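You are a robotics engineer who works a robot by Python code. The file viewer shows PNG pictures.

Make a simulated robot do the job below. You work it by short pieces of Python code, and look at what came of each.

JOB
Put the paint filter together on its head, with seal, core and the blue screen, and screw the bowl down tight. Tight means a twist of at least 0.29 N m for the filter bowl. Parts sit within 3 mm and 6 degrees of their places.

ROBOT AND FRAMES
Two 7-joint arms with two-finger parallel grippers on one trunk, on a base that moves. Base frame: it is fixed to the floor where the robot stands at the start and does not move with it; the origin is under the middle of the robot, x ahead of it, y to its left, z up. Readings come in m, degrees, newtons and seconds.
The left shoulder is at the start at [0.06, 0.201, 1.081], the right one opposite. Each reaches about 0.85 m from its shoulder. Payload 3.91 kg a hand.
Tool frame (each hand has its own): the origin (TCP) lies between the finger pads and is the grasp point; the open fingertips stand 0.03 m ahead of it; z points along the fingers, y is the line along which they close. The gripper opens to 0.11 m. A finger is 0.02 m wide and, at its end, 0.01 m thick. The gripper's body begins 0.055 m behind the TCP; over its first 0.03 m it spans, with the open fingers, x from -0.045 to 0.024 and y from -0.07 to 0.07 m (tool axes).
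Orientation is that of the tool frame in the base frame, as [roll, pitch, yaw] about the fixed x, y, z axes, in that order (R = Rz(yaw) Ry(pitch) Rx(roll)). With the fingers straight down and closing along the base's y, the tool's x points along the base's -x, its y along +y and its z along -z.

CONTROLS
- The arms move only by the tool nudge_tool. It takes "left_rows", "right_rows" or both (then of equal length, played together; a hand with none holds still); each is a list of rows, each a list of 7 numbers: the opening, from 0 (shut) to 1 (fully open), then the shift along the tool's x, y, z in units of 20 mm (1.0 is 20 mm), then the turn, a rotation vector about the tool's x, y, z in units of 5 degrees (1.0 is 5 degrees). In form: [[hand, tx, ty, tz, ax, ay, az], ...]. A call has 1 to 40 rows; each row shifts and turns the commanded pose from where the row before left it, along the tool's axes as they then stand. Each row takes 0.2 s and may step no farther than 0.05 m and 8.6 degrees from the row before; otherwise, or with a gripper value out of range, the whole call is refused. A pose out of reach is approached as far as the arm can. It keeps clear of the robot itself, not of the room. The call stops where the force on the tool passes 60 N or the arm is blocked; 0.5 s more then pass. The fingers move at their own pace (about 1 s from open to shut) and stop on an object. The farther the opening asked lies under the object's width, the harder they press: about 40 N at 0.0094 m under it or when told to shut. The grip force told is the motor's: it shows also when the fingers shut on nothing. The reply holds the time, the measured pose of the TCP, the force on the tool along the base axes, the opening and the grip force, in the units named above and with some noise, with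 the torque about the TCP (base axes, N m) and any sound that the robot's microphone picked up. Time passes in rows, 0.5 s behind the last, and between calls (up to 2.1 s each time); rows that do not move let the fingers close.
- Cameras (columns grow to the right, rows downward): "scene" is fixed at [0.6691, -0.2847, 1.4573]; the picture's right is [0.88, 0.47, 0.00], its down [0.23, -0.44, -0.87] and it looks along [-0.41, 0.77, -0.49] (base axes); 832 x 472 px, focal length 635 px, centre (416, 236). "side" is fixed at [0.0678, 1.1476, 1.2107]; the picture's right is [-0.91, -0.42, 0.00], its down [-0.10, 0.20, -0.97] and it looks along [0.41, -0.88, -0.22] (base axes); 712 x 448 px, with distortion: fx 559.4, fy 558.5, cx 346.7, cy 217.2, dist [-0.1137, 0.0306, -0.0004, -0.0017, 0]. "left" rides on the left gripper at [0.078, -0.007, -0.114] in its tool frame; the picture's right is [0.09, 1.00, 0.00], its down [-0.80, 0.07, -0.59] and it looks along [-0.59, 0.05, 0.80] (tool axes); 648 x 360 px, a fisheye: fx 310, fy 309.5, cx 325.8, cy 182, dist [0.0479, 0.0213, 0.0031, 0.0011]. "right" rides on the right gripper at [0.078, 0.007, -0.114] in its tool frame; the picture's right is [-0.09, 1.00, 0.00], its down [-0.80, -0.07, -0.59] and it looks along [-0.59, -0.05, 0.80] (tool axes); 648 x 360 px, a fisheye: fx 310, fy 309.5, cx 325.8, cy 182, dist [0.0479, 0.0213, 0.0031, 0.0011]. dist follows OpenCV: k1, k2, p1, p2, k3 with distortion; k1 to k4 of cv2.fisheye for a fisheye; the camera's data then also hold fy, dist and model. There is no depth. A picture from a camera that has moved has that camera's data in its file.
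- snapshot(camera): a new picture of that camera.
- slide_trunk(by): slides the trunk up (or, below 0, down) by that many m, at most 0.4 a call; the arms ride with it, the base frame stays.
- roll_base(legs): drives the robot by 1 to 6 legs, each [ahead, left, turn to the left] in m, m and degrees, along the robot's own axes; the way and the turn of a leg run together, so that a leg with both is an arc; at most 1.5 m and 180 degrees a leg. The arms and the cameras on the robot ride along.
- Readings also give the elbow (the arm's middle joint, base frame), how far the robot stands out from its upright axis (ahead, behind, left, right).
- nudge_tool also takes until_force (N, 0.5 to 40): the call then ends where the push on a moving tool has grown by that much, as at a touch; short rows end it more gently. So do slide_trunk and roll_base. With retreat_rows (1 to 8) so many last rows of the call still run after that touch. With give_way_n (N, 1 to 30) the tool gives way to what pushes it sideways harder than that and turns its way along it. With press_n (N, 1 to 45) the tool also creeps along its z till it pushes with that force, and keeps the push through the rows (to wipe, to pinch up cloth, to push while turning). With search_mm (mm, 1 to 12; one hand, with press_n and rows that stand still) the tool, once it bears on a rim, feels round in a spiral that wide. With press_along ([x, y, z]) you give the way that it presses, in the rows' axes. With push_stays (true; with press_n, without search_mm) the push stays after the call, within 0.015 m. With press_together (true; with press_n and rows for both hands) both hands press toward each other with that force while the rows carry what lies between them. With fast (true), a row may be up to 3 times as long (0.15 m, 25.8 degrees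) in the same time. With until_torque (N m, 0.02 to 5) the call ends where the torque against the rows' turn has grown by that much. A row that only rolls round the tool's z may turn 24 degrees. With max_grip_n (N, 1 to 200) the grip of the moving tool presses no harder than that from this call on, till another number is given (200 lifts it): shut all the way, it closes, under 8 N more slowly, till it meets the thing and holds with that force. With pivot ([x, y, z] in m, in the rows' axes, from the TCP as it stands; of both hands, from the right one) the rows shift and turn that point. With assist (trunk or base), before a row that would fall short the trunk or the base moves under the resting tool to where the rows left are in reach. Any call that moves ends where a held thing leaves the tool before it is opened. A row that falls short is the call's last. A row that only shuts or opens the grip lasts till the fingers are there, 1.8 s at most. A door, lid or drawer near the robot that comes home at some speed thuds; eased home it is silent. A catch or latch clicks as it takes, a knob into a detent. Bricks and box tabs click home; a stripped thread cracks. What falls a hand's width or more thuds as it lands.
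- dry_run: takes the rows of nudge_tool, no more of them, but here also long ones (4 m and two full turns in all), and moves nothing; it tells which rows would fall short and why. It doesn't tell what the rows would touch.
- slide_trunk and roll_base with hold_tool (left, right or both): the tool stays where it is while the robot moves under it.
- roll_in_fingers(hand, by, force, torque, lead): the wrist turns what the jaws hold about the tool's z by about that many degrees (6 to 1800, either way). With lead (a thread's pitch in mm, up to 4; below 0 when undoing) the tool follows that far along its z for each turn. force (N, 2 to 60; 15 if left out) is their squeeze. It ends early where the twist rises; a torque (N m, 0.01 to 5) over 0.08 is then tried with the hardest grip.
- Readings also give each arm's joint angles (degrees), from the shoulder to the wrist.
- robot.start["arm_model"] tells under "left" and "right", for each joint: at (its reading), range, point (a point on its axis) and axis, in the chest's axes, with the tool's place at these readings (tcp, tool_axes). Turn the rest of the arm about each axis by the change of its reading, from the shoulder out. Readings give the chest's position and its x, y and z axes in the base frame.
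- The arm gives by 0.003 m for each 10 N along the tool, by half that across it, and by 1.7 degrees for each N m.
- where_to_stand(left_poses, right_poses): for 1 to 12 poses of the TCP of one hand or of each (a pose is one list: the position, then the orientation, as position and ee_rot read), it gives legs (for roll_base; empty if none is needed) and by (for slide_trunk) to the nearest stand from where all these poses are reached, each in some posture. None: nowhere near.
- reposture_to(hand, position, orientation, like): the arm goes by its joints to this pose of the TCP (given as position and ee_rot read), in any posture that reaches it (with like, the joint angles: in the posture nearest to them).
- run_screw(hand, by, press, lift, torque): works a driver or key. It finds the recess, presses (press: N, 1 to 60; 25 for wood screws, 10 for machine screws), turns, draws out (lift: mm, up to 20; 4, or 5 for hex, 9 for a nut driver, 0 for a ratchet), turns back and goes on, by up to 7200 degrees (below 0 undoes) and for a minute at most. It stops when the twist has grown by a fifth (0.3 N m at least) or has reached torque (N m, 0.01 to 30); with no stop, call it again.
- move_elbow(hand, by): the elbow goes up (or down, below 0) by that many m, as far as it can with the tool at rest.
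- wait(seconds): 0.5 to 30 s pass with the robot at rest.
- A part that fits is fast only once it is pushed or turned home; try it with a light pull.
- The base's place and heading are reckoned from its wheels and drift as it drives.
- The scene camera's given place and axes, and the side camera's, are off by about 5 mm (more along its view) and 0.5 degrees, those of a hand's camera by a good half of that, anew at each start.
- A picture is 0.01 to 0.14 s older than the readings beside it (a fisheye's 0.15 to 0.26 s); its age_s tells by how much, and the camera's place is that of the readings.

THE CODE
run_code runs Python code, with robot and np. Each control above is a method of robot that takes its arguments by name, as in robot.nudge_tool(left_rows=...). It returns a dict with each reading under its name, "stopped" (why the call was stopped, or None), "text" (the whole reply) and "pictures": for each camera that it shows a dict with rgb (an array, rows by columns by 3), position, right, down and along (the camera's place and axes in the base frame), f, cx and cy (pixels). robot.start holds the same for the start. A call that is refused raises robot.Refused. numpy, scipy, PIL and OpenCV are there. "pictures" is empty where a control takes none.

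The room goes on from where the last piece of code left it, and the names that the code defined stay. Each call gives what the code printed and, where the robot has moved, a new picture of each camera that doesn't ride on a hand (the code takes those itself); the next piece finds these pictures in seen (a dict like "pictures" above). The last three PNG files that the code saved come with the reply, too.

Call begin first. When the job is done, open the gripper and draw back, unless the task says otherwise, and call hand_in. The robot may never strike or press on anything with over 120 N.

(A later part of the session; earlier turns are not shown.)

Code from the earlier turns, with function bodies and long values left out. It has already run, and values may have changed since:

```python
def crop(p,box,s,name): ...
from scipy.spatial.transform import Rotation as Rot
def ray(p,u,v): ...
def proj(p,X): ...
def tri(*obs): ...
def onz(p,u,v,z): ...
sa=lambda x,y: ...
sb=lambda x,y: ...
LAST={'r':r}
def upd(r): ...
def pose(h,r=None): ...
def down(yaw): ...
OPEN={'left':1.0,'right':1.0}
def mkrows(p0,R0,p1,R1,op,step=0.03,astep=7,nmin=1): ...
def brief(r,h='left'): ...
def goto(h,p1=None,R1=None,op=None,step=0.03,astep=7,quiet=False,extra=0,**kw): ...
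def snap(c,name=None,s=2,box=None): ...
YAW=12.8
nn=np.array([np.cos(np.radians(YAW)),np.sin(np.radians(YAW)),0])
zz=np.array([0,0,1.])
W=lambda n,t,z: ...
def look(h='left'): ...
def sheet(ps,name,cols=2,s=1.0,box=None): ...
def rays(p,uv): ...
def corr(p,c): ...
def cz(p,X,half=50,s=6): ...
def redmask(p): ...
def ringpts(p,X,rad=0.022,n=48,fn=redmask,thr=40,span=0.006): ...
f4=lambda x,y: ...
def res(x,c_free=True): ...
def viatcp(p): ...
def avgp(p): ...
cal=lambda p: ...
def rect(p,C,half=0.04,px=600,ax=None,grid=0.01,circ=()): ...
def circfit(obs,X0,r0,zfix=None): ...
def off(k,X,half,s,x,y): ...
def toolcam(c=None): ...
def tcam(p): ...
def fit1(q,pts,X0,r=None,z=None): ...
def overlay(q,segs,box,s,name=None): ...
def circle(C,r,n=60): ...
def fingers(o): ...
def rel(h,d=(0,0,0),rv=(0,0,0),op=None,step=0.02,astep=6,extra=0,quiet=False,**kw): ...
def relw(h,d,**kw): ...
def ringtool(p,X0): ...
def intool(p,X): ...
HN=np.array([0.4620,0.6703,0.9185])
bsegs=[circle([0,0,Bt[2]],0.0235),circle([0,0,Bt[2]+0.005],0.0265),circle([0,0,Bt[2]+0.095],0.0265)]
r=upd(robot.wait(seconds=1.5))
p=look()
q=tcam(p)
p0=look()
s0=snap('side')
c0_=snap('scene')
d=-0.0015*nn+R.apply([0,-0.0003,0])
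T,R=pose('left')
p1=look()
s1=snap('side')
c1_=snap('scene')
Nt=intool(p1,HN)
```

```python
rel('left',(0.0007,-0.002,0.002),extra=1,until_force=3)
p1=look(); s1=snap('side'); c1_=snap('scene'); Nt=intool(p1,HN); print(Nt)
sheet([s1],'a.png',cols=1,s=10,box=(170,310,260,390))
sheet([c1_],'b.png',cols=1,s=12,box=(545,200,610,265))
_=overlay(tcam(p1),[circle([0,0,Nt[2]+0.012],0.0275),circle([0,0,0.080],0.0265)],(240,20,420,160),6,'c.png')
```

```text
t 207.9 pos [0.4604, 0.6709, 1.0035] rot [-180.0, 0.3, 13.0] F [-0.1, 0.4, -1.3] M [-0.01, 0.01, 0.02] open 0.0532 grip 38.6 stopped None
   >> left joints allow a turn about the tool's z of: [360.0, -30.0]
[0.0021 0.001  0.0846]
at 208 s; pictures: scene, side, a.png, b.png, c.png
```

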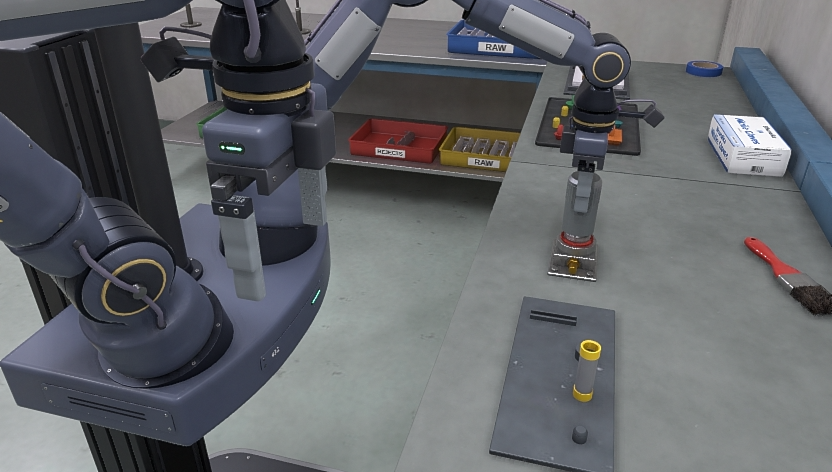

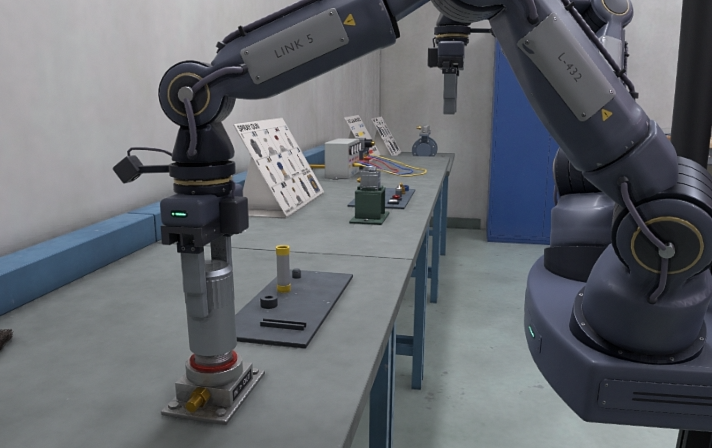

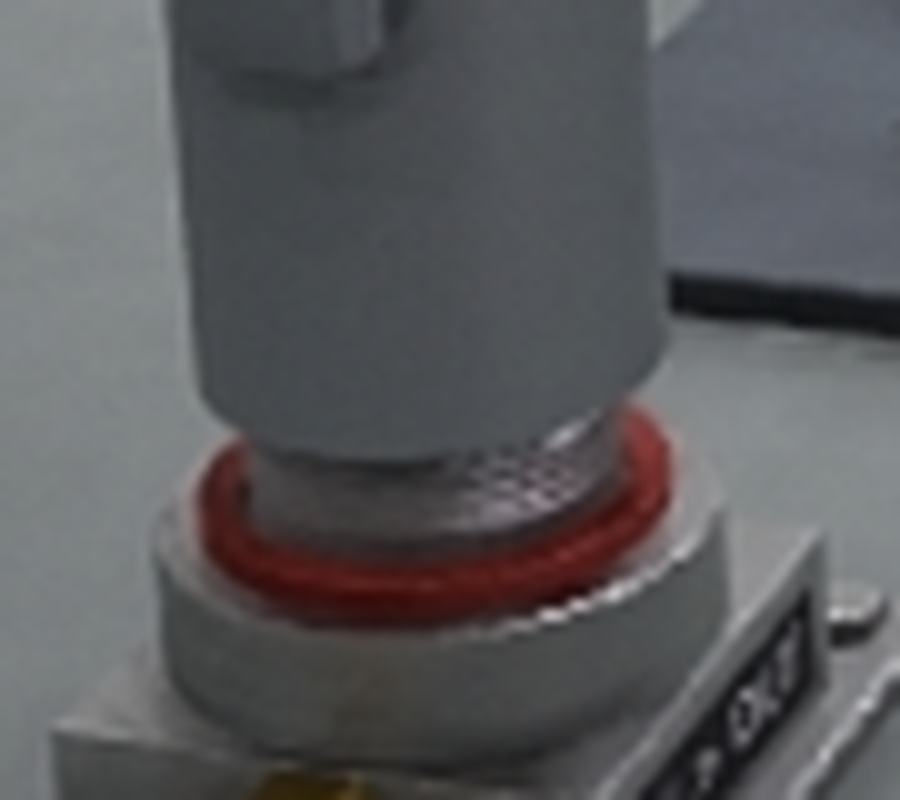

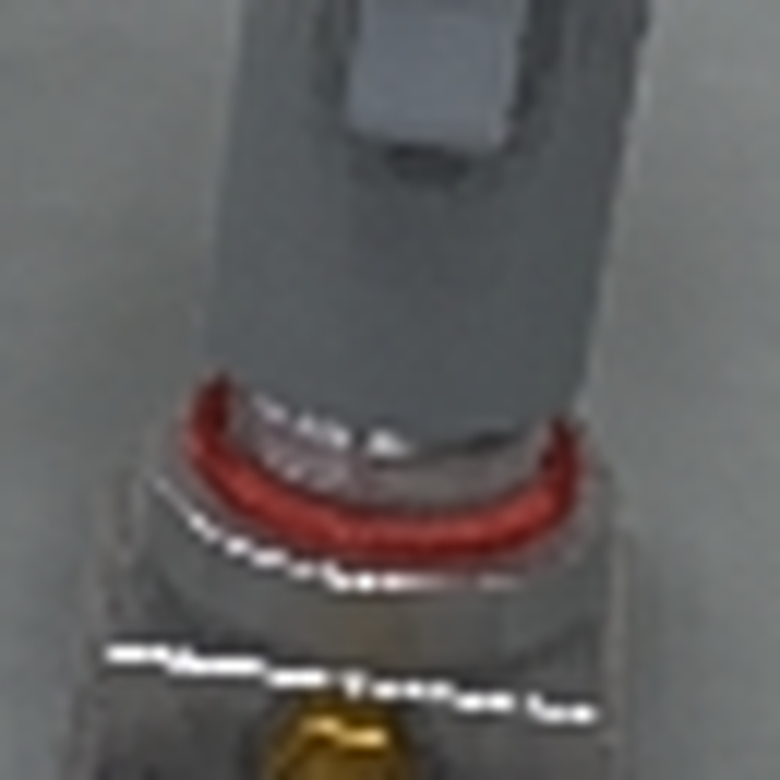

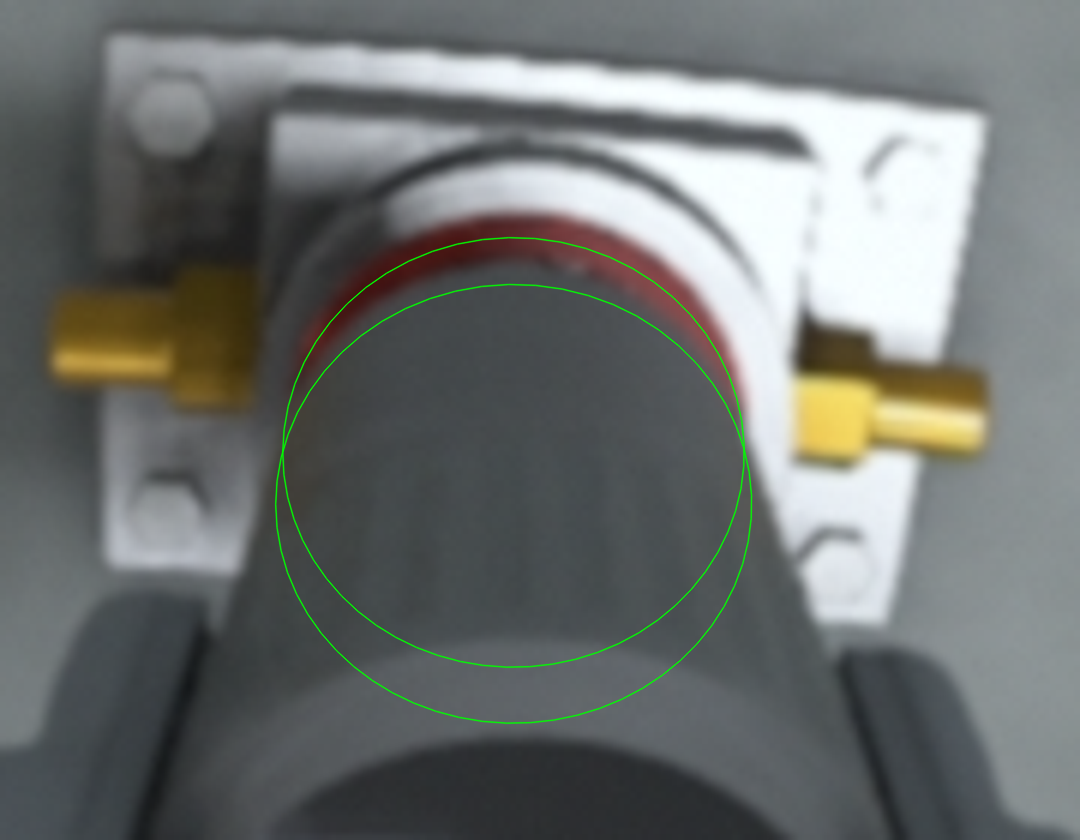

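```python
r=rel('left',(0.0002,0.0003,0.016),step=0.001,until_force=5)
r=upd(robot.wait(seconds=1)); brief(r)
s1=snap('side'); c1_=snap('scene')
sheet([s1],'a.png',cols=1,s=10,box=(170,310,260,390))
sheet([c1_],'b.png',cols=1,s=12,box=(545,200,610,265))
```

```text
t 210.8 pos [0.4624, 0.6689, 0.995] rot [-180.0, 0.3, 12.9] F [0.2, -3.0, -1.2] M [-0.05, -0.03, 0.01] open 0.0532 grip 38.2 stopped stopped in row 9 (left hand): the force on the tool changed by as much as was asked; the commanded pose now lies on the row's line, as far along as the tool got
   >> left joints allow a turn about the tool's z of: [360.0, -30.0]
   >> stopped in row 9 (left hand): the force on the tool changed by as much as was asked; the commanded pose now lies on the row's line, as far along as the tool got
t 211.8 pos [0.4624, 0.6689, 0.995] rot [-180.0, 0.3, 12.9] F [-0.3, -2.7, -0.6] M [0.01, 0.01, 0.02] open 0.0532 grip 38.5 stopped None
at 212 s; pictures: scene, side, a.png, b.png
```

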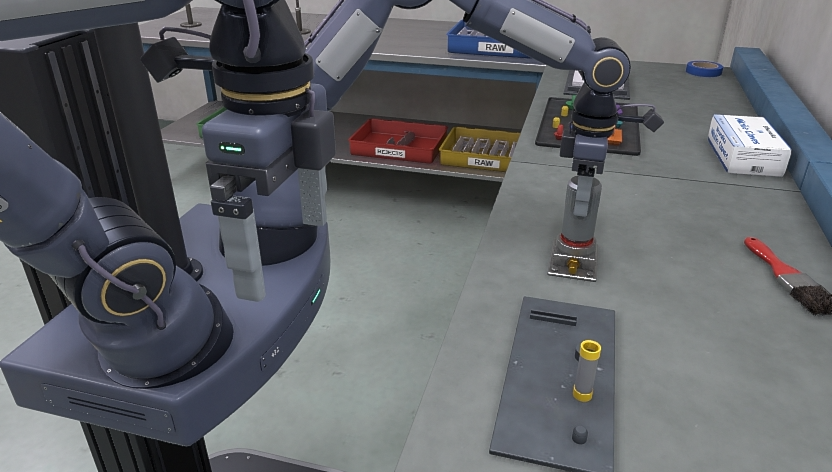

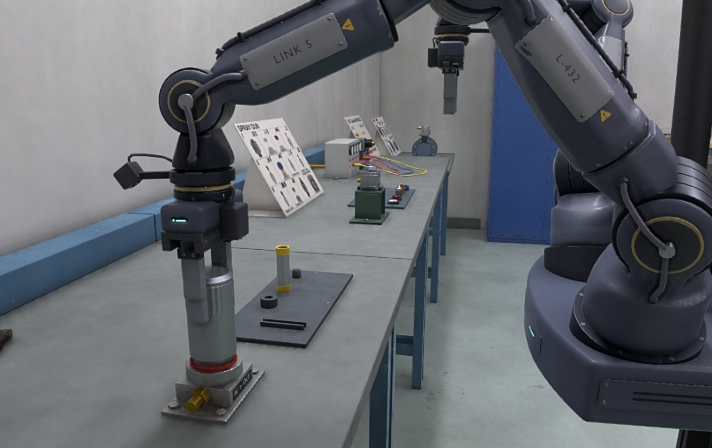

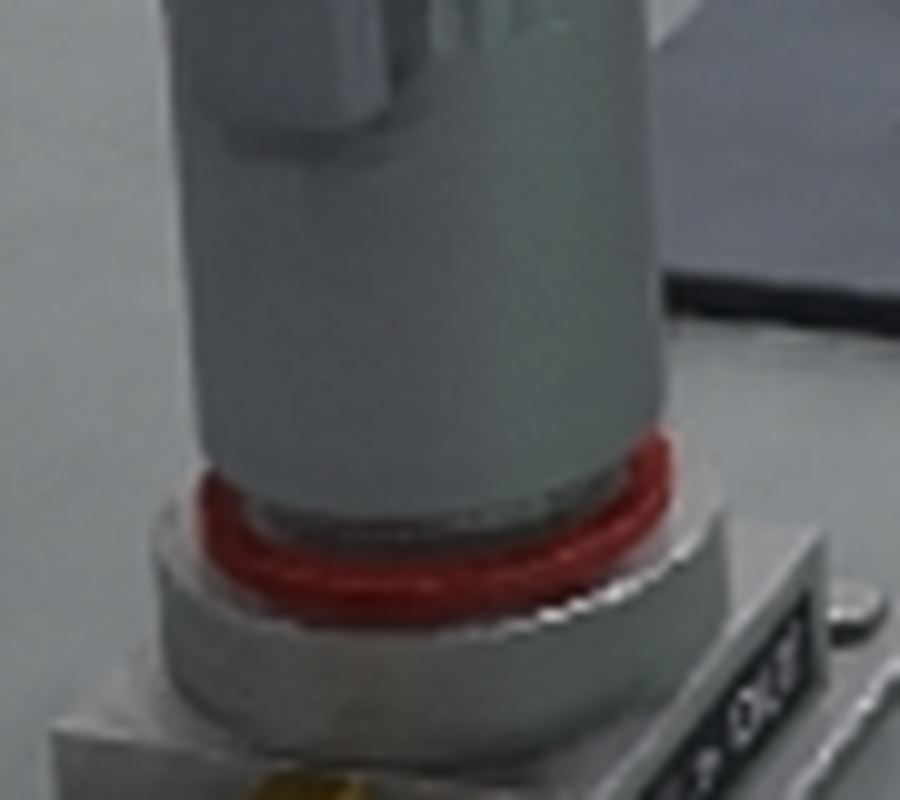

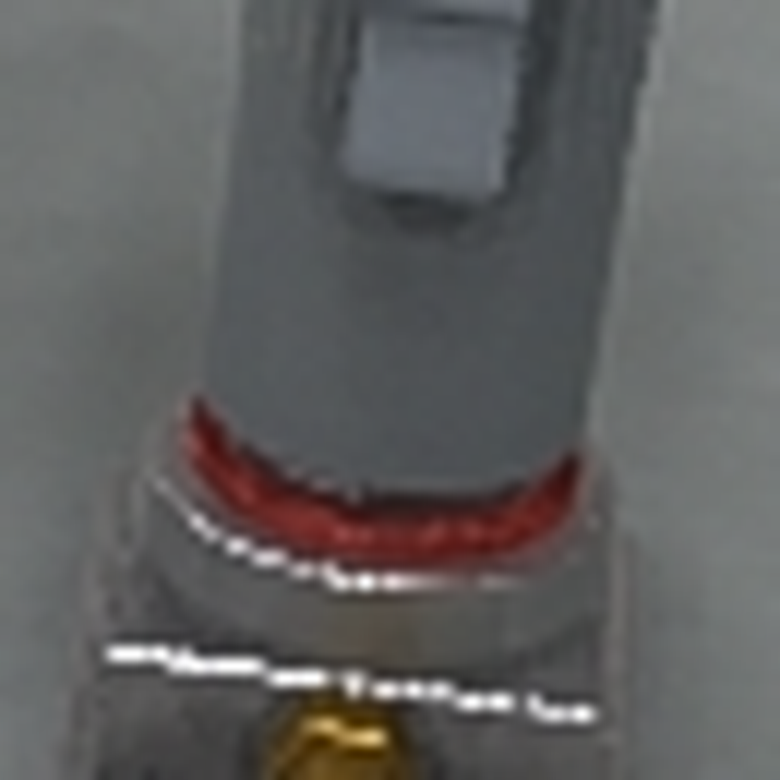

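```python
relw('left',(0,-0.0004,0),extra=2)
r=rel('left',extra=4,press_n=6)
for i in range(2):
    r=rel('left',rv=(0,0,60),astep=6,press_n=6,until_torque=0.2)
    if r['stopped']: break
s1=snap('side'); sheet([s1],'a.png',cols=1,s=10,box=(170,310,260,390))
```

```text
t 212.5 pos [0.4624, 0.6689, 0.995] rot [-180.0, 0.3, 12.9] F [-0.6, -2.6, -1.4] M [0.04, 0.03, 0.03] open 0.0532 grip 38.3 stopped None
   >> left joints allow a turn about the tool's z of: [360.0, -30.0]
t 213.7 pos [0.4624, 0.6689, 0.995] rot [-180.0, 0.3, 12.9] F [-0.2, -1.9, 4.4] M [0.01, 0.09, 0.01] open 0.0532 grip 38.2 stopped None
   >> left joints allow a turn about the tool's z of: [360.0, -30.0]
t 216.2 pos [0.4621, 0.6703, 0.996] rot [-180.0, 0.4, -47.0] F [2.1, 1.5, 4.3] M [0.17, 0.26, 0.05] open 0.0532 grip 37.7 stopped None
   >> left joints allow a turn about the tool's z of: [310.0, -90.0]
t 218.6 pos [0.4634, 0.6707, 0.9961] rot [180.0, 0.4, -107.0] F [4.8, 0.3, 3.2] M [0.34, 0.04, 0.04] open 0.0532 grip 38.2 stopped None
   >> left joints allow a turn about the tool's z of: [250.0, -150.0]
at 219 s; pictures: scene, side, a.png
```

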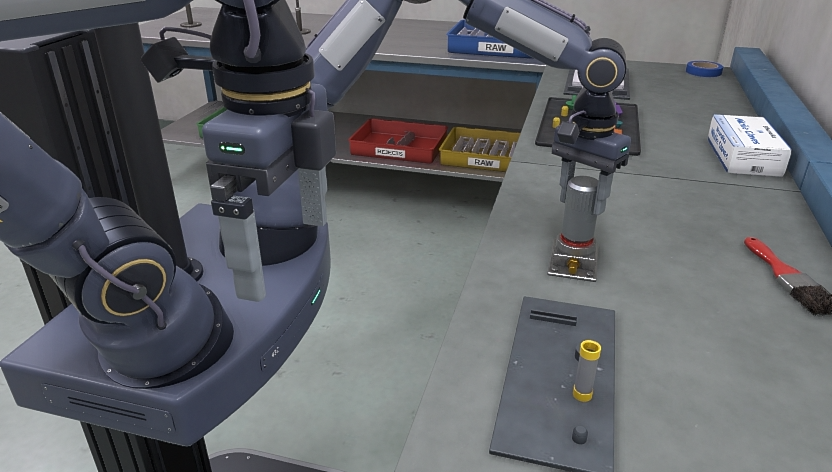

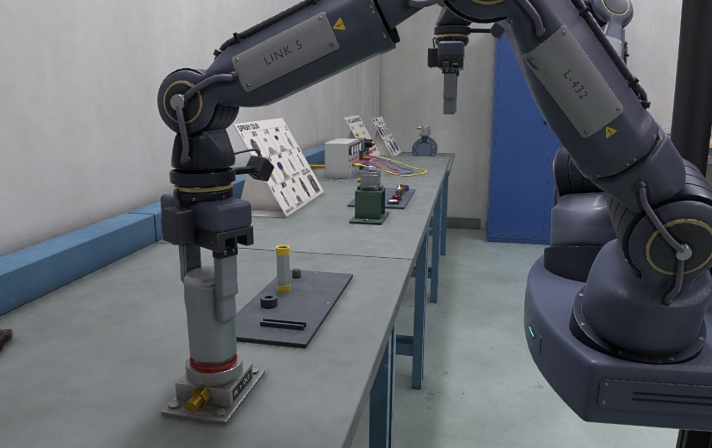

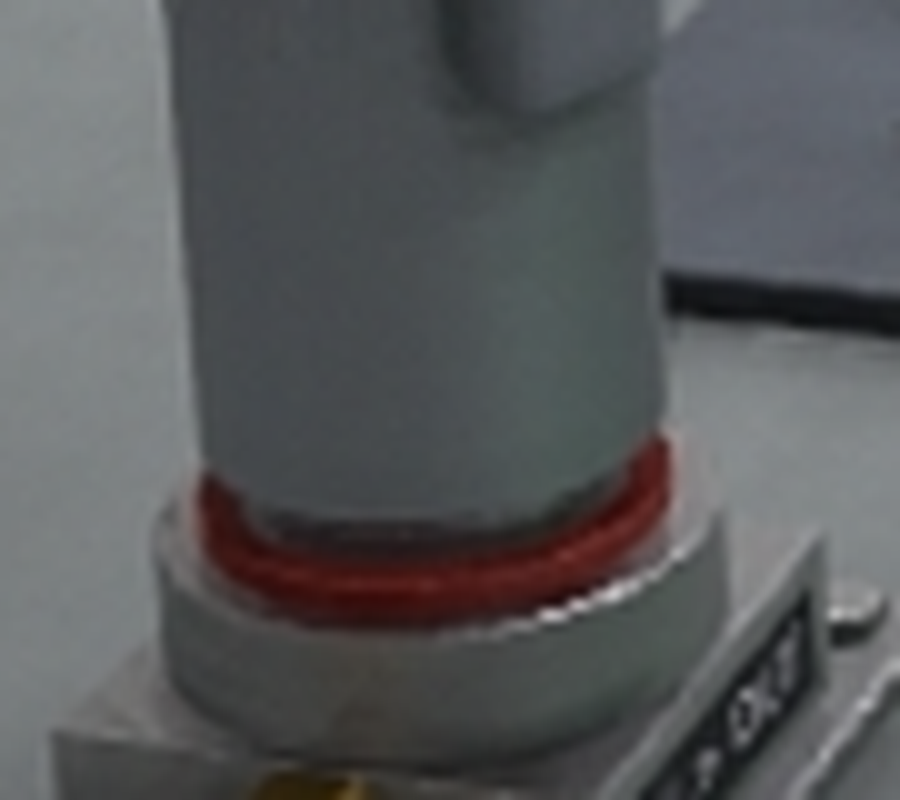

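```python
def ease(r,**kw):
    F=np.array(r['left_wrist_force']);M=np.array(r['left_moment']);T,R=pose('left')
    d=R.inv().apply([F[0]*0.00012,F[1]*0.00012,0]); rv=R.inv().apply([M[0]*1.0,M[1]*1.0,0])
    return d,rv
TURN=120
for i in range(4):
    d,rv=ease(LAST['r'])
    rel('left',d,rv,quiet=True,press_n=6)
    r=rel('left',rv=(0,0,55),astep=6,press_n=6,until_torque=0.2); TURN+=55
    if r['stopped']: break
s1=snap('side'); sheet([s1],'a.png',cols=1,s=10,box=(170,310,260,390))
```

```text
t 221.6 pos [0.4627, 0.6697, 0.9944] rot [180.0, 0.4, -162.0] F [2.0, -1.3, 5.5] M [0.1, -0.19, 0.02] open 0.0532 grip 38.1 stopped None
   >> left joints allow a turn about the tool's z of: [200.0, -210.0]
t 224.4 pos [0.4628, 0.6693, 0.9946] rot [179.9, 0.4, 142.9] F [4.1, -0.7, 4.7] M [-0.27, -0.08, 0.03] open 0.0532 grip 38.5 stopped None
   >> left joints allow a turn about the tool's z of: [140.0, -260.0]
t 227.3 pos [0.4628, 0.669, 0.9948] rot [180.0, 0.3, 87.9] F [-2.4, -3.6, 3.5] M [-0.25, -0.18, 0.05] open 0.0532 grip 38.2 stopped None
   >> left joints allow a turn about the tool's z of: [90.0, -320.0]
t 230.2 pos [0.4612, 0.6699, 0.9948] rot [179.9, 0.3, 33.0] F [-0.5, -2.6, 4.6] M [0.07, 0.36, 0.02] open 0.0532 grip 38.0 stopped None
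   >> left joints allow a turn about the tool's z of: [30.0, -360.0]
at 230 s; pictures: scene, side, a.png
```

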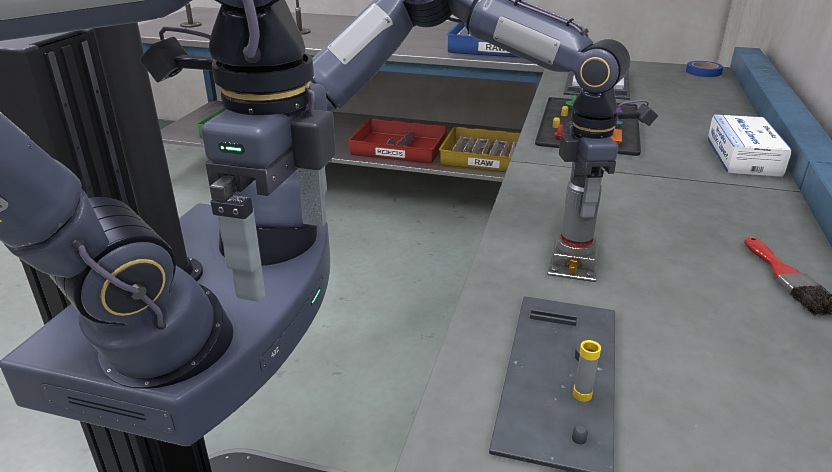

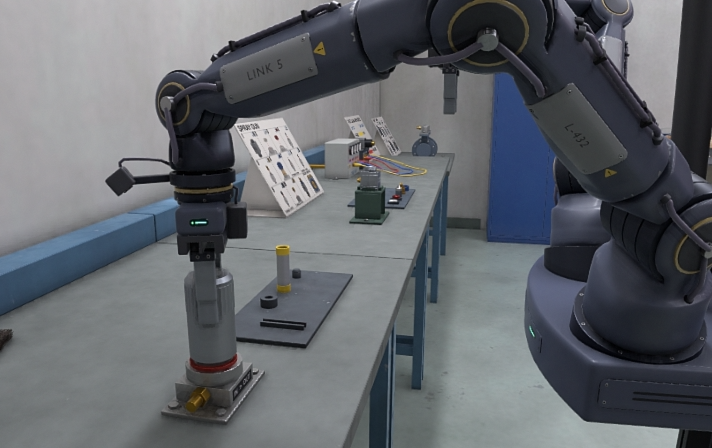

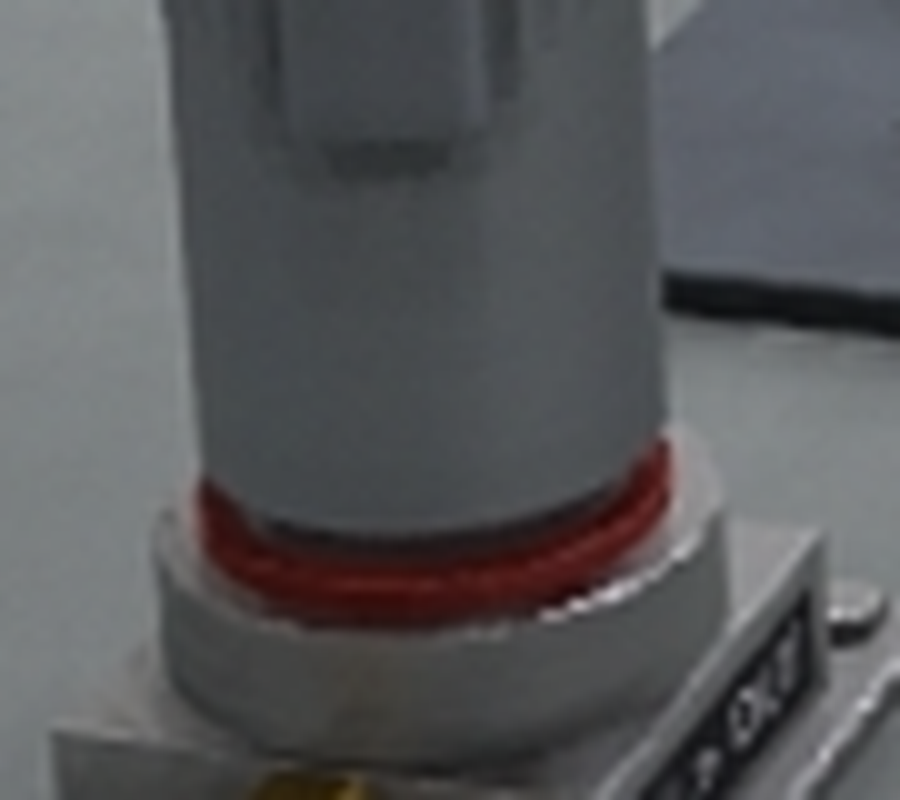

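```python
def rewind(ang):
    rel('left',(0,0,-0.001),op=0.66,extra=3,quiet=True)
    rel('left',rv=(0,0,-ang),astep=20,quiet=True)
    T,R=pose('left'); yw=R.as_euler('xyz',degrees=True)[2]
    goto('left',[*AX,T[2]],Rot.from_euler('xyz',[180,0,yw],degrees=True),extra=1,quiet=True)
    rel('left',op=0.0,extra=2,max_grip_n=12,quiet=True)
    rel('left',op=0.0,extra=3,max_grip_n=40)
AX=np.array([0.4624,0.6696])
rewind(345)
def turn(total,chunk=57,tq=0.2):
    global TURN
    done=0
    while done<total:
        d,rv=ease(LAST['r'])
        rel('left',d,rv,quiet=True,press_n=5)
        a=min(chunk,total-done); y0=LAST['r']['left_ee_rot'][2]
        r=rel('left',rv=(0,0,a),astep=6,press_n=5,until_torque=tq); done+=a
        TURN+=(y0-r['left_ee_rot'][2]+90)%360-90
        if r['stopped']: break
    print('TURN',TURN); return r
r=turn(342)
s1=snap('side'); sheet([s1],'a.png',cols=1,s=10,box=(170,310,260,390))
```

```text
t 236.0 pos [0.4624, 0.6695, 0.9933] rot [-179.9, -0.1, 17.7] F [1.5, -2.3, 0.4] M [0.03, -0.08, 0.04] open 0.0536 grip 39.2 stopped None
   >> left joints allow a turn about the tool's z of: [20.0, -360.0]
t 238.1 pos [0.4623, 0.6698, 0.9933] rot [-179.9, 0.1, -8.7] F [5.0, -3.9, 1.7] M [0.18, 0.35, -0.04] open 0.0536 grip 39.4 stopped None
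   >> left hand out of reach, approached as far as the arm can: row 5 (row 5: joint 7 at its end (1 is at the shoulder); short by 0.0 m and 2.0 degrees)
   >> left joints allow a turn about the tool's z of: [0.0, -340.0]
t 238.9 pos [0.4624, 0.6698, 0.9933] rot [-179.8, 0.1, -8.3] F [3.0, -3.3, 5.7] M [-0.15, 0.01, -0.02] open 0.0536 grip 39.3 stopped None
   >> left hand out of reach, approached as far as the arm can: row 1 (row 1: joint 7 at its end (1 is at the shoulder); short by 0.0 m and 6.0 degrees)
   >> left joints allow a turn about the tool's z of: [0.0, -350.0]
t 239.7 pos [0.4624, 0.6698, 0.9933] rot [-179.8, 0.1, -8.4] F [1.3, -3.2, 5.0] M [0.01, 0.12, 0.01] open 0.0536 grip 38.9 stopped None
   >> left hand out of reach, approached as far as the arm can: row 1 (row 1: joint 7 at its end (1 is at the shoulder); short by 0.0 m and 6.0 degrees)
   >> left joints allow a turn about the tool's z of: [0.0, -350.0]
t 240.5 pos [0.4623, 0.6698, 0.9933] rot [-179.8, 0.1, -8.4] F [4.1, -2.1, 6.2] M [-0.12, 0.09, 0.02] open 0.0536 grip 39.1 stopped None
   >> left hand out of reach, approached as far as the arm can: row 1 (row 1: joint 7 at its end (1 is at the shoulder); short by 0.0 m and 5.0 degrees)
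   >> left joints allow a turn about the tool's z of: [0.0, -350.0]
t 241.3 pos [0.4623, 0.6698, 0.9933] rot [-179.8, 0.1, -8.4] F [5.2, -3.2, 5.2] M [0.07, 0.02, 0.01] open 0.0536 grip 39.4 stopped None
   >> left hand out of reach, approached as far as the arm can: row 1 (row 1: joint 7 at its end (1 is at the shoulder); short by 0.0 m and 6.0 degrees)
   >> left joints allow a turn about the tool's z of: [0.0, -350.0]
t 242.1 pos [0.4623, 0.6698, 0.9933] rot [-179.8, 0.1, -8.4] F [5.6, -2.3, 4.6] M [-0.03, 0.14, -0.02] open 0.0536 grip 39.5 stopped None
   >> left hand out of reach, approached as far as the arm can: row 1 (row 1: joint 7 at its end (1 is at the shoulder); short by 0.0 m and 6.0 degrees)
   >> left joints allow a turn about the tool's z of: [0.0, -350.0]
TURN 366.4
at 242 s; pictures: scene, side, a.png
```

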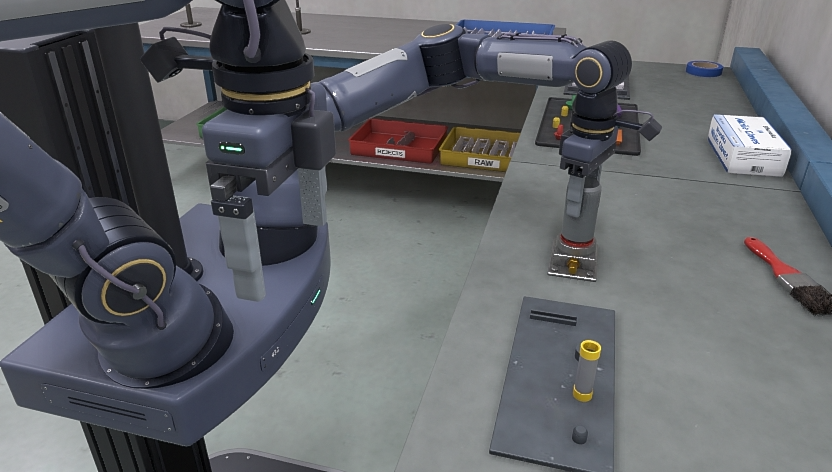

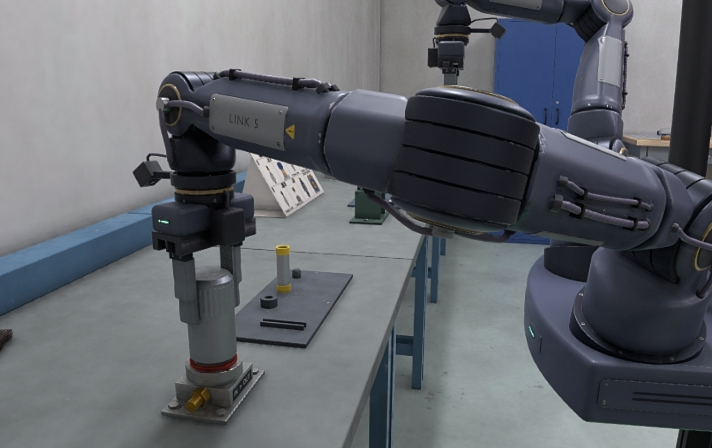

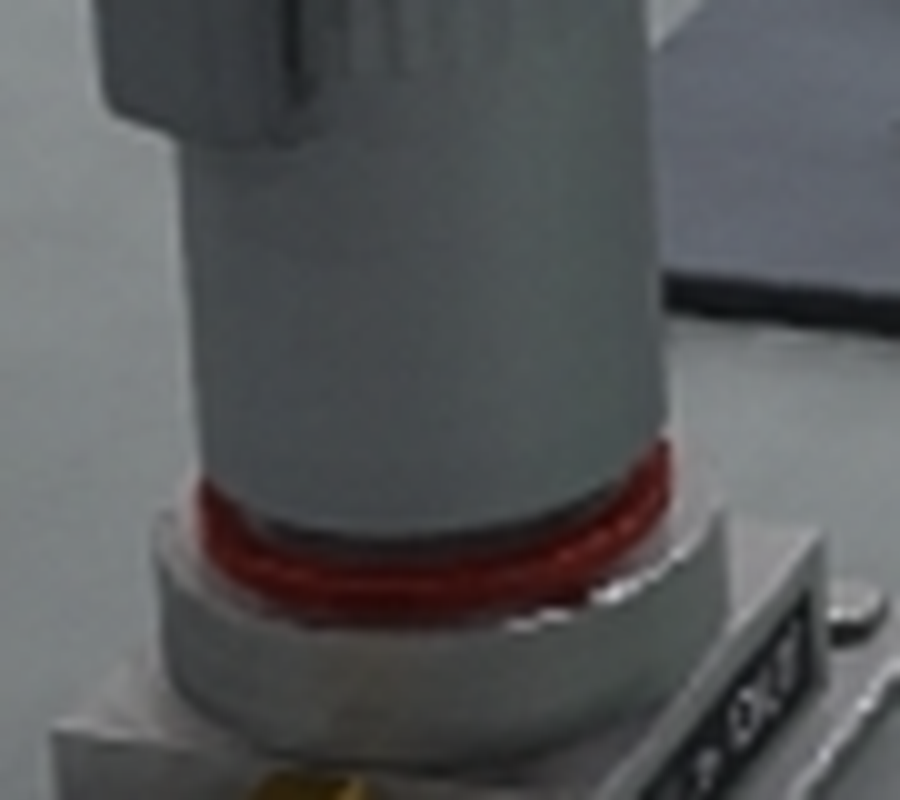

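```python
def spin(a,astep=15,**kw):
    n=int(np.ceil(abs(a)/astep))
    return upd(robot.nudge_tool(left_rows=[[OPEN['left'],0,0,0,0,0,a/n/5]]*n,**kw))
rel('left',(0,0,-0.001),op=0.72,extra=3)
r=spin(-190); brief(r); print(r['left_elbow'],r['left_joint angles'])
```

```text
t 243.2 pos [0.462, 0.6716, 0.9932] rot [-179.8, 0.1, -8.4] F [-0.2, 0.4, 0.2] M [-0.02, 0.0, 0.03] open 0.0794 grip 0.0 stopped None
   >> left joints allow a turn about the tool's z of: [0.0, -360.0]
t 246.1 pos [0.4617, 0.669, 0.9934] rot [179.8, 0.1, -178.0] F [0.0, 0.6, -0.2] M [0.03, -0.02, -0.02] open 0.0794 grip 0.1 stopped None
   >> left joints allow a turn about the tool's z of: [190.0, -170.0]
[0.1552, 0.7334, 1.2172] [37.1, 52.9, 61.6, 73.7, -64.5, 86.7, 13.7]
at 246 s; pictures: scene, side
```

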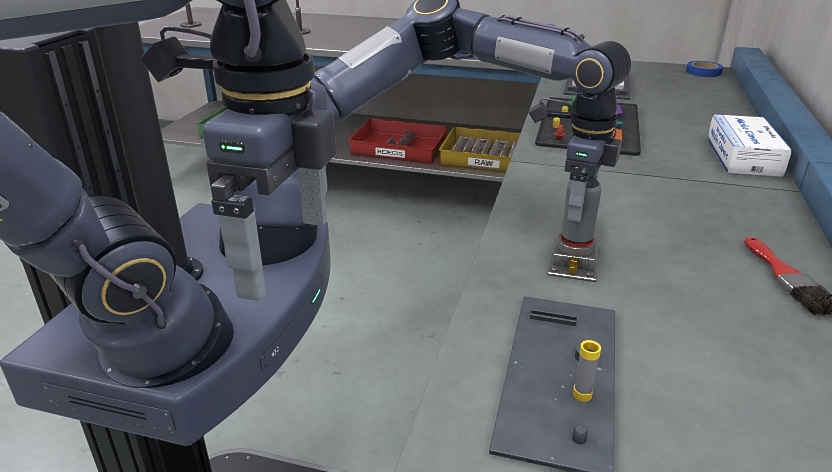

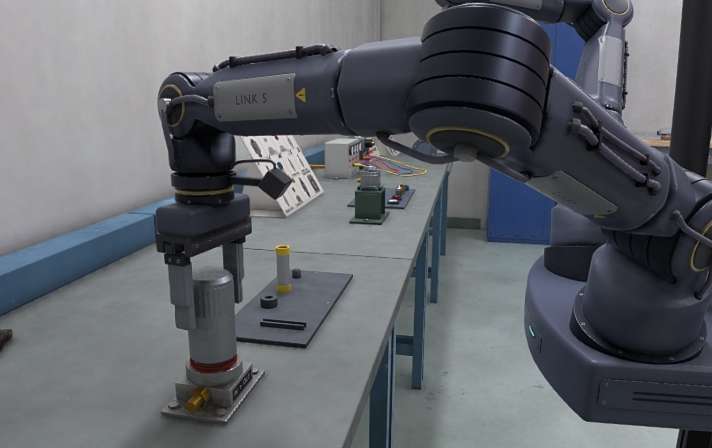

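```python
r=spin(-120); brief(r); print(r['left_elbow'],r['left_joint angles'])
def regrip():
    T,R=pose('left'); yw=R.as_euler('xyz',degrees=True)[2]
    goto('left',[*AX,T[2]],Rot.from_euler('xyz',[180,0,yw],degrees=True),op=0.6,extra=2,quiet=True)
    rel('left',op=0.0,extra=2,max_grip_n=12,quiet=True)
    rel('left',op=0.0,extra=3,max_grip_n=40)
AX=np.array([0.4626,0.6695])
regrip()
r=turn(270,chunk=54)
print(r['left_elbow'],r['left_joint angles'])
s1=snap('side'); sheet([s1],'a.png',cols=1,s=10,box=(170,310,260,390))
```

```text
t 248.3 pos [0.4604, 0.6707, 0.994] rot [179.9, 0.3, -58.2] F [0.1, 0.0, 0.0] M [0.0, -0.02, 0.0] open 0.0794 grip 0.1 stopped None
   >> left joints allow a turn about the tool's z of: [310.0, -50.0]
[0.1569, 0.7096, 1.255] [30.8, 46.6, 46.1, 73.3, -52.9, 79.9, 128.9]
t 251.6 pos [0.4636, 0.6695, 0.9927] rot [180.0, -0.2, -58.3] F [-3.0, -1.1, 0.3] M [-0.1, 0.14, -0.02] open 0.0526 grip 39.8 stopped None
   >> left joints allow a turn about the tool's z of: [310.0, -50.0]
t 254.3 pos [0.462, 0.6694, 0.993] rot [179.9, -0.3, -111.9] F [-4.2, -0.8, 3.6] M [-0.08, 0.11, 0.01] open 0.0526 grip 39.2 stopped None
   >> left joints allow a turn about the tool's z of: [250.0, -100.0]
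t 256.9 pos [0.4612, 0.6691, 0.9922] rot [-180.0, -0.2, -165.9] F [-5.5, 0.2, 5.6] M [0.19, 0.06, 0.06] open 0.0526 grip 39.4 stopped None
   >> left joints allow a turn about the tool's z of: [200.0, -160.0]
t 259.6 pos [0.4612, 0.6699, 0.9917] rot [-179.9, -0.2, 140.0] F [-3.7, 3.2, 4.7] M [-0.04, -0.02, 0.05] open 0.0526 grip 39.4 stopped None
   >> left joints allow a turn about the tool's z of: [140.0, -220.0]
t 262.1 pos [0.4619, 0.6709, 0.9911] rot [179.9, -0.1, 86.0] F [3.4, 4.4, 5.6] M [-0.11, 0.17, 0.05] open 0.0526 grip 39.8 stopped None
   >> left joints allow a turn about the tool's z of: [90.0, -270.0]
t 264.9 pos [0.4633, 0.6697, 0.9912] rot [-179.9, -0.2, 31.7] F [3.6, 1.8, 4.1] M [0.06, -0.14, 0.04] open 0.0526 grip 39.6 stopped None
   >> left joints allow a turn about the tool's z of: [40.0, -330.0]
TURN 635.6000000000001
[0.1527, 0.7396, 1.2046] [38.4, 55.3, 65.6, 73.3, -67.8, 88.8, -135.7]
at 265 s; pictures: scene, side, a.png
```

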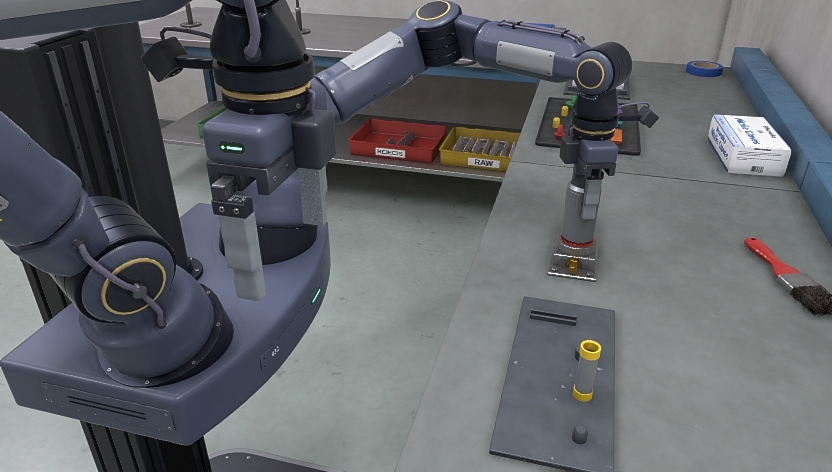

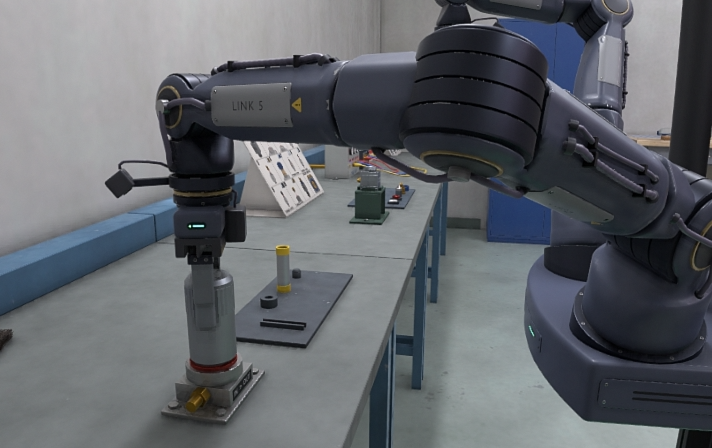

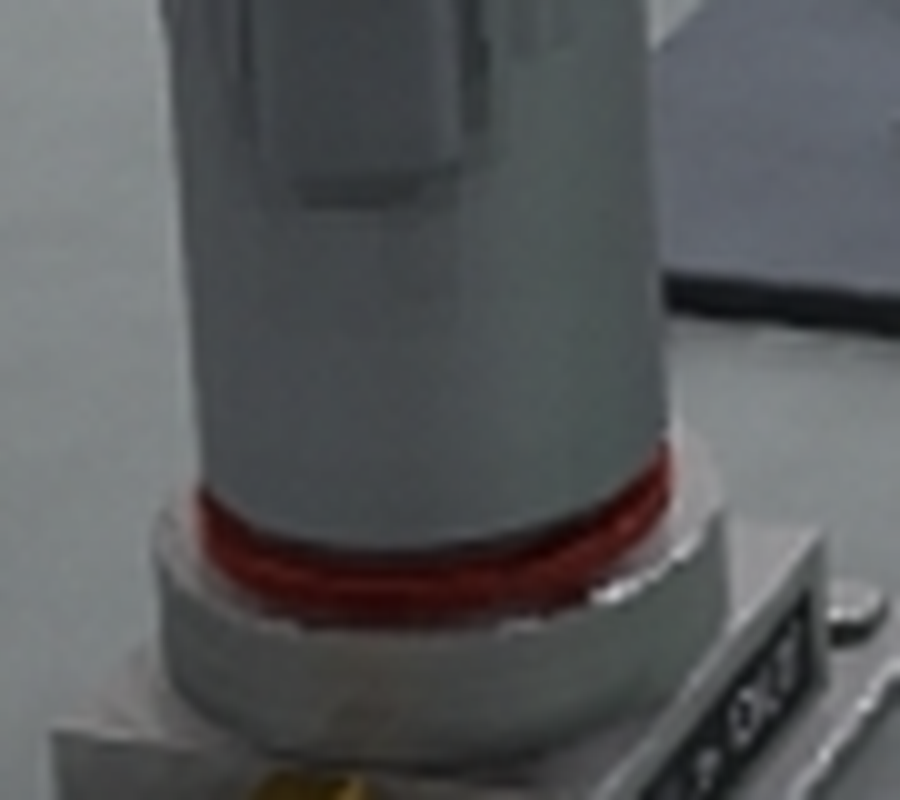

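```python
rel('left',(0,0,-0.001),op=0.72,extra=3,quiet=True)
r=spin(-280); brief(r)
AX=np.array([0.4622,0.6697])
regrip()
r=turn(280,chunk=47,tq=0.15)
s1=snap('side'); sheet([s1],'a.png',cols=1,s=10,box=(170,310,260,390))
```

```text
t 270.0 pos [0.4625, 0.6704, 0.9902] rot [179.6, -0.2, -48.1] F [0.2, 0.2, 0.1] M [-0.05, -0.01, -0.02] open 0.0789 grip 0.0 stopped None
   >> left joints allow a turn about the tool's z of: [320.0, -50.0]
t 273.5 pos [0.4628, 0.6699, 0.9901] rot [180.0, 0.3, -48.1] F [-1.1, 0.5, -0.4] M [-0.02, -0.03, 0.0] open 0.0538 grip 39.4 stopped None
   >> left joints allow a turn about the tool's z of: [320.0, -50.0]
t 276.0 pos [0.4628, 0.6699, 0.9898] rot [-180.0, 0.4, -95.1] F [1.6, 2.0, 4.0] M [-0.04, 0.07, 0.07] open 0.0538 grip 38.9 stopped None
   >> left joints allow a turn about the tool's z of: [270.0, -140.0]
t 278.4 pos [0.4633, 0.669, 0.9892] rot [179.9, 0.3, -142.1] F [-3.7, -0.3, 3.5] M [0.14, -0.36, 0.04] open 0.0538 grip 39.3 stopped None
   >> left joints allow a turn about the tool's z of: [220.0, -140.0]
t 281.0 pos [0.4632, 0.6691, 0.989] rot [180.0, 0.3, 171.0] F [1.6, 1.9, 3.4] M [-0.31, -0.03, 0.04] open 0.0538 grip 39.4 stopped None
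   >> left joints allow a turn about the tool's z of: [170.0, -190.0]
t 283.5 pos [0.4632, 0.6691, 0.9887] rot [-180.0, 0.4, 123.6] F [-0.1, 1.8, 4.5] M [-0.23, 0.24, 0.03] open 0.0538 grip 39.1 stopped None
   >> left joints allow a turn about the tool's z of: [130.0, -280.0]
t 285.9 pos [0.4631, 0.6692, 0.988] rot [180.0, 0.3, 76.7] F [-1.3, 0.4, 3.0] M [-0.02, -0.01, 0.08] open 0.0538 grip 39.1 stopped None
   >> left joints allow a turn about the tool's z of: [80.0, -330.0]
t 288.2 pos [0.4631, 0.6692, 0.9877] rot [179.9, 0.3, 31.7] F [0.6, 1.0, 5.8] M [-0.19, 0.31, 0.06] open 0.0538 grip 39.4 stopped None
   >> left joints allow a turn about the tool's z of: [30.0, -360.0]
TURN 915.1
at 288 s; pictures: scene, side, a.png
```

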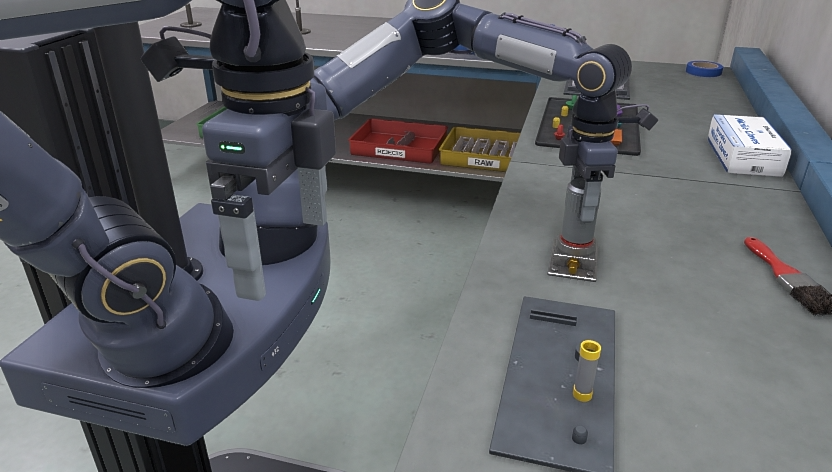

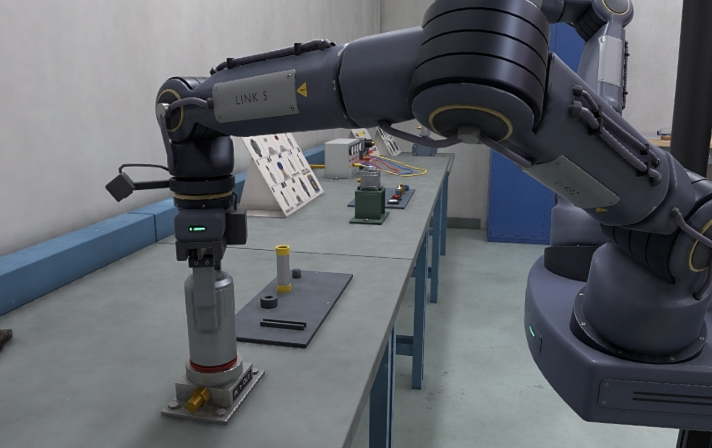

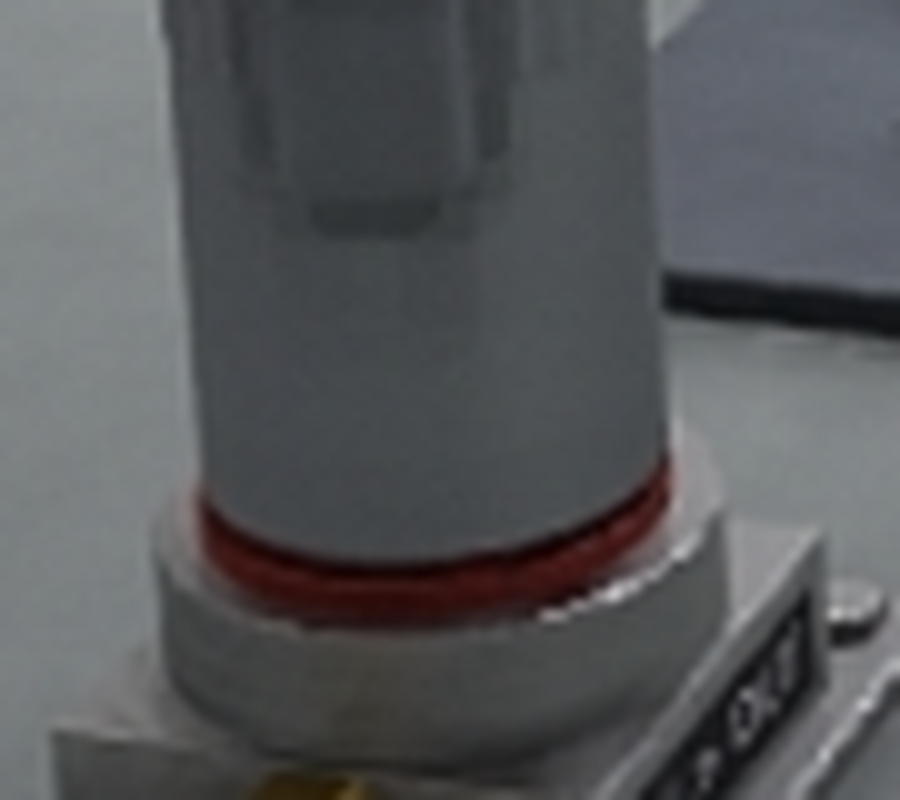

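```python
rel('left',(0,0,-0.002),op=0.72,extra=3,quiet=True)
r=spin(-280); brief(r)
regrip()
r=turn(280,chunk=35,tq=0.13)
s1=snap('side'); sheet([s1],'a.png',cols=1,s=10,box=(170,310,260,390))
```

```text
t 293.5 pos [0.4624, 0.6697, 0.9877] rot [180.0, -0.1, -48.4] F [0.7, -0.7, 0.9] M [0.0, 0.0, 0.01] open 0.0796 grip 0.0 stopped None
   >> left joints allow a turn about the tool's z of: [310.0, -90.0]
t 296.9 pos [0.4629, 0.6699, 0.9874] rot [180.0, 0.0, -48.4] F [-0.6, 0.4, -1.5] M [0.0, -0.01, 0.01] open 0.0528 grip 38.8 stopped None
   >> left joints allow a turn about the tool's z of: [310.0, -90.0]
t 299.0 pos [0.4628, 0.6698, 0.9872] rot [179.9, -0.1, -83.2] F [-1.4, 1.0, 6.1] M [-0.02, 0.01, 0.08] open 0.0528 grip 39.6 stopped None
   >> left joints allow a turn about the tool's z of: [280.0, -130.0]
t 300.9 pos [0.4638, 0.6693, 0.9885] rot [180.0, 0.0, -118.3] F [-1.4, 1.7, 4.8] M [-0.04, 0.01, 0.05] open 0.0528 grip 38.9 stopped None
   >> left joints allow a turn about the tool's z of: [240.0, -160.0]
t 303.0 pos [0.4637, 0.6694, 0.9883] rot [-180.0, 0.0, -153.1] F [-1.9, 0.1, 4.3] M [0.36, -0.1, 0.04] open 0.0528 grip 38.8 stopped None
   >> left joints allow a turn about the tool's z of: [210.0, -200.0]
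t 305.1 pos [0.4637, 0.6695, 0.9881] rot [-180.0, 0.2, 171.9] F [-0.5, -0.1, 4.9] M [0.0, 0.04, 0.07] open 0.0528 grip 38.9 stopped None
   >> left joints allow a turn about the tool's z of: [170.0, -230.0]
t 307.2 pos [0.4632, 0.6698, 0.9864] rot [179.9, 0.1, 137.0] F [1.9, 1.1, 4.2] M [-0.02, 0.11, 0.03] open 0.0528 grip 38.6 stopped None
   >> left joints allow a turn about the tool's z of: [140.0, -270.0]
t 309.4 pos [0.4632, 0.6698, 0.9862] rot [180.0, 0.0, 101.9] F [0.9, 1.0, 4.5] M [0.02, 0.34, 0.03] open 0.0528 grip 38.3 stopped None
   >> left joints allow a turn about the tool's z of: [100.0, -300.0]
t 311.6 pos [0.462, 0.6698, 0.9851] rot [-180.0, 0.0, 66.8] F [1.1, 0.8, 5.8] M [-0.17, -0.31, 0.01] open 0.0531 grip 38.6 stopped None
   >> left joints allow a turn about the tool's z of: [70.0, -340.0]
t 313.6 pos [0.4621, 0.6698, 0.9849] rot [179.9, 0.0, 31.6] F [-1.2, -1.4, 4.5] M [0.08, -0.32, 0.04] open 0.0531 grip 39.5 stopped None
   >> left joints allow a turn about the tool's z of: [30.0, -360.0]
TURN 1194.3000000000002
at 314 s; pictures: scene, side, a.png
```

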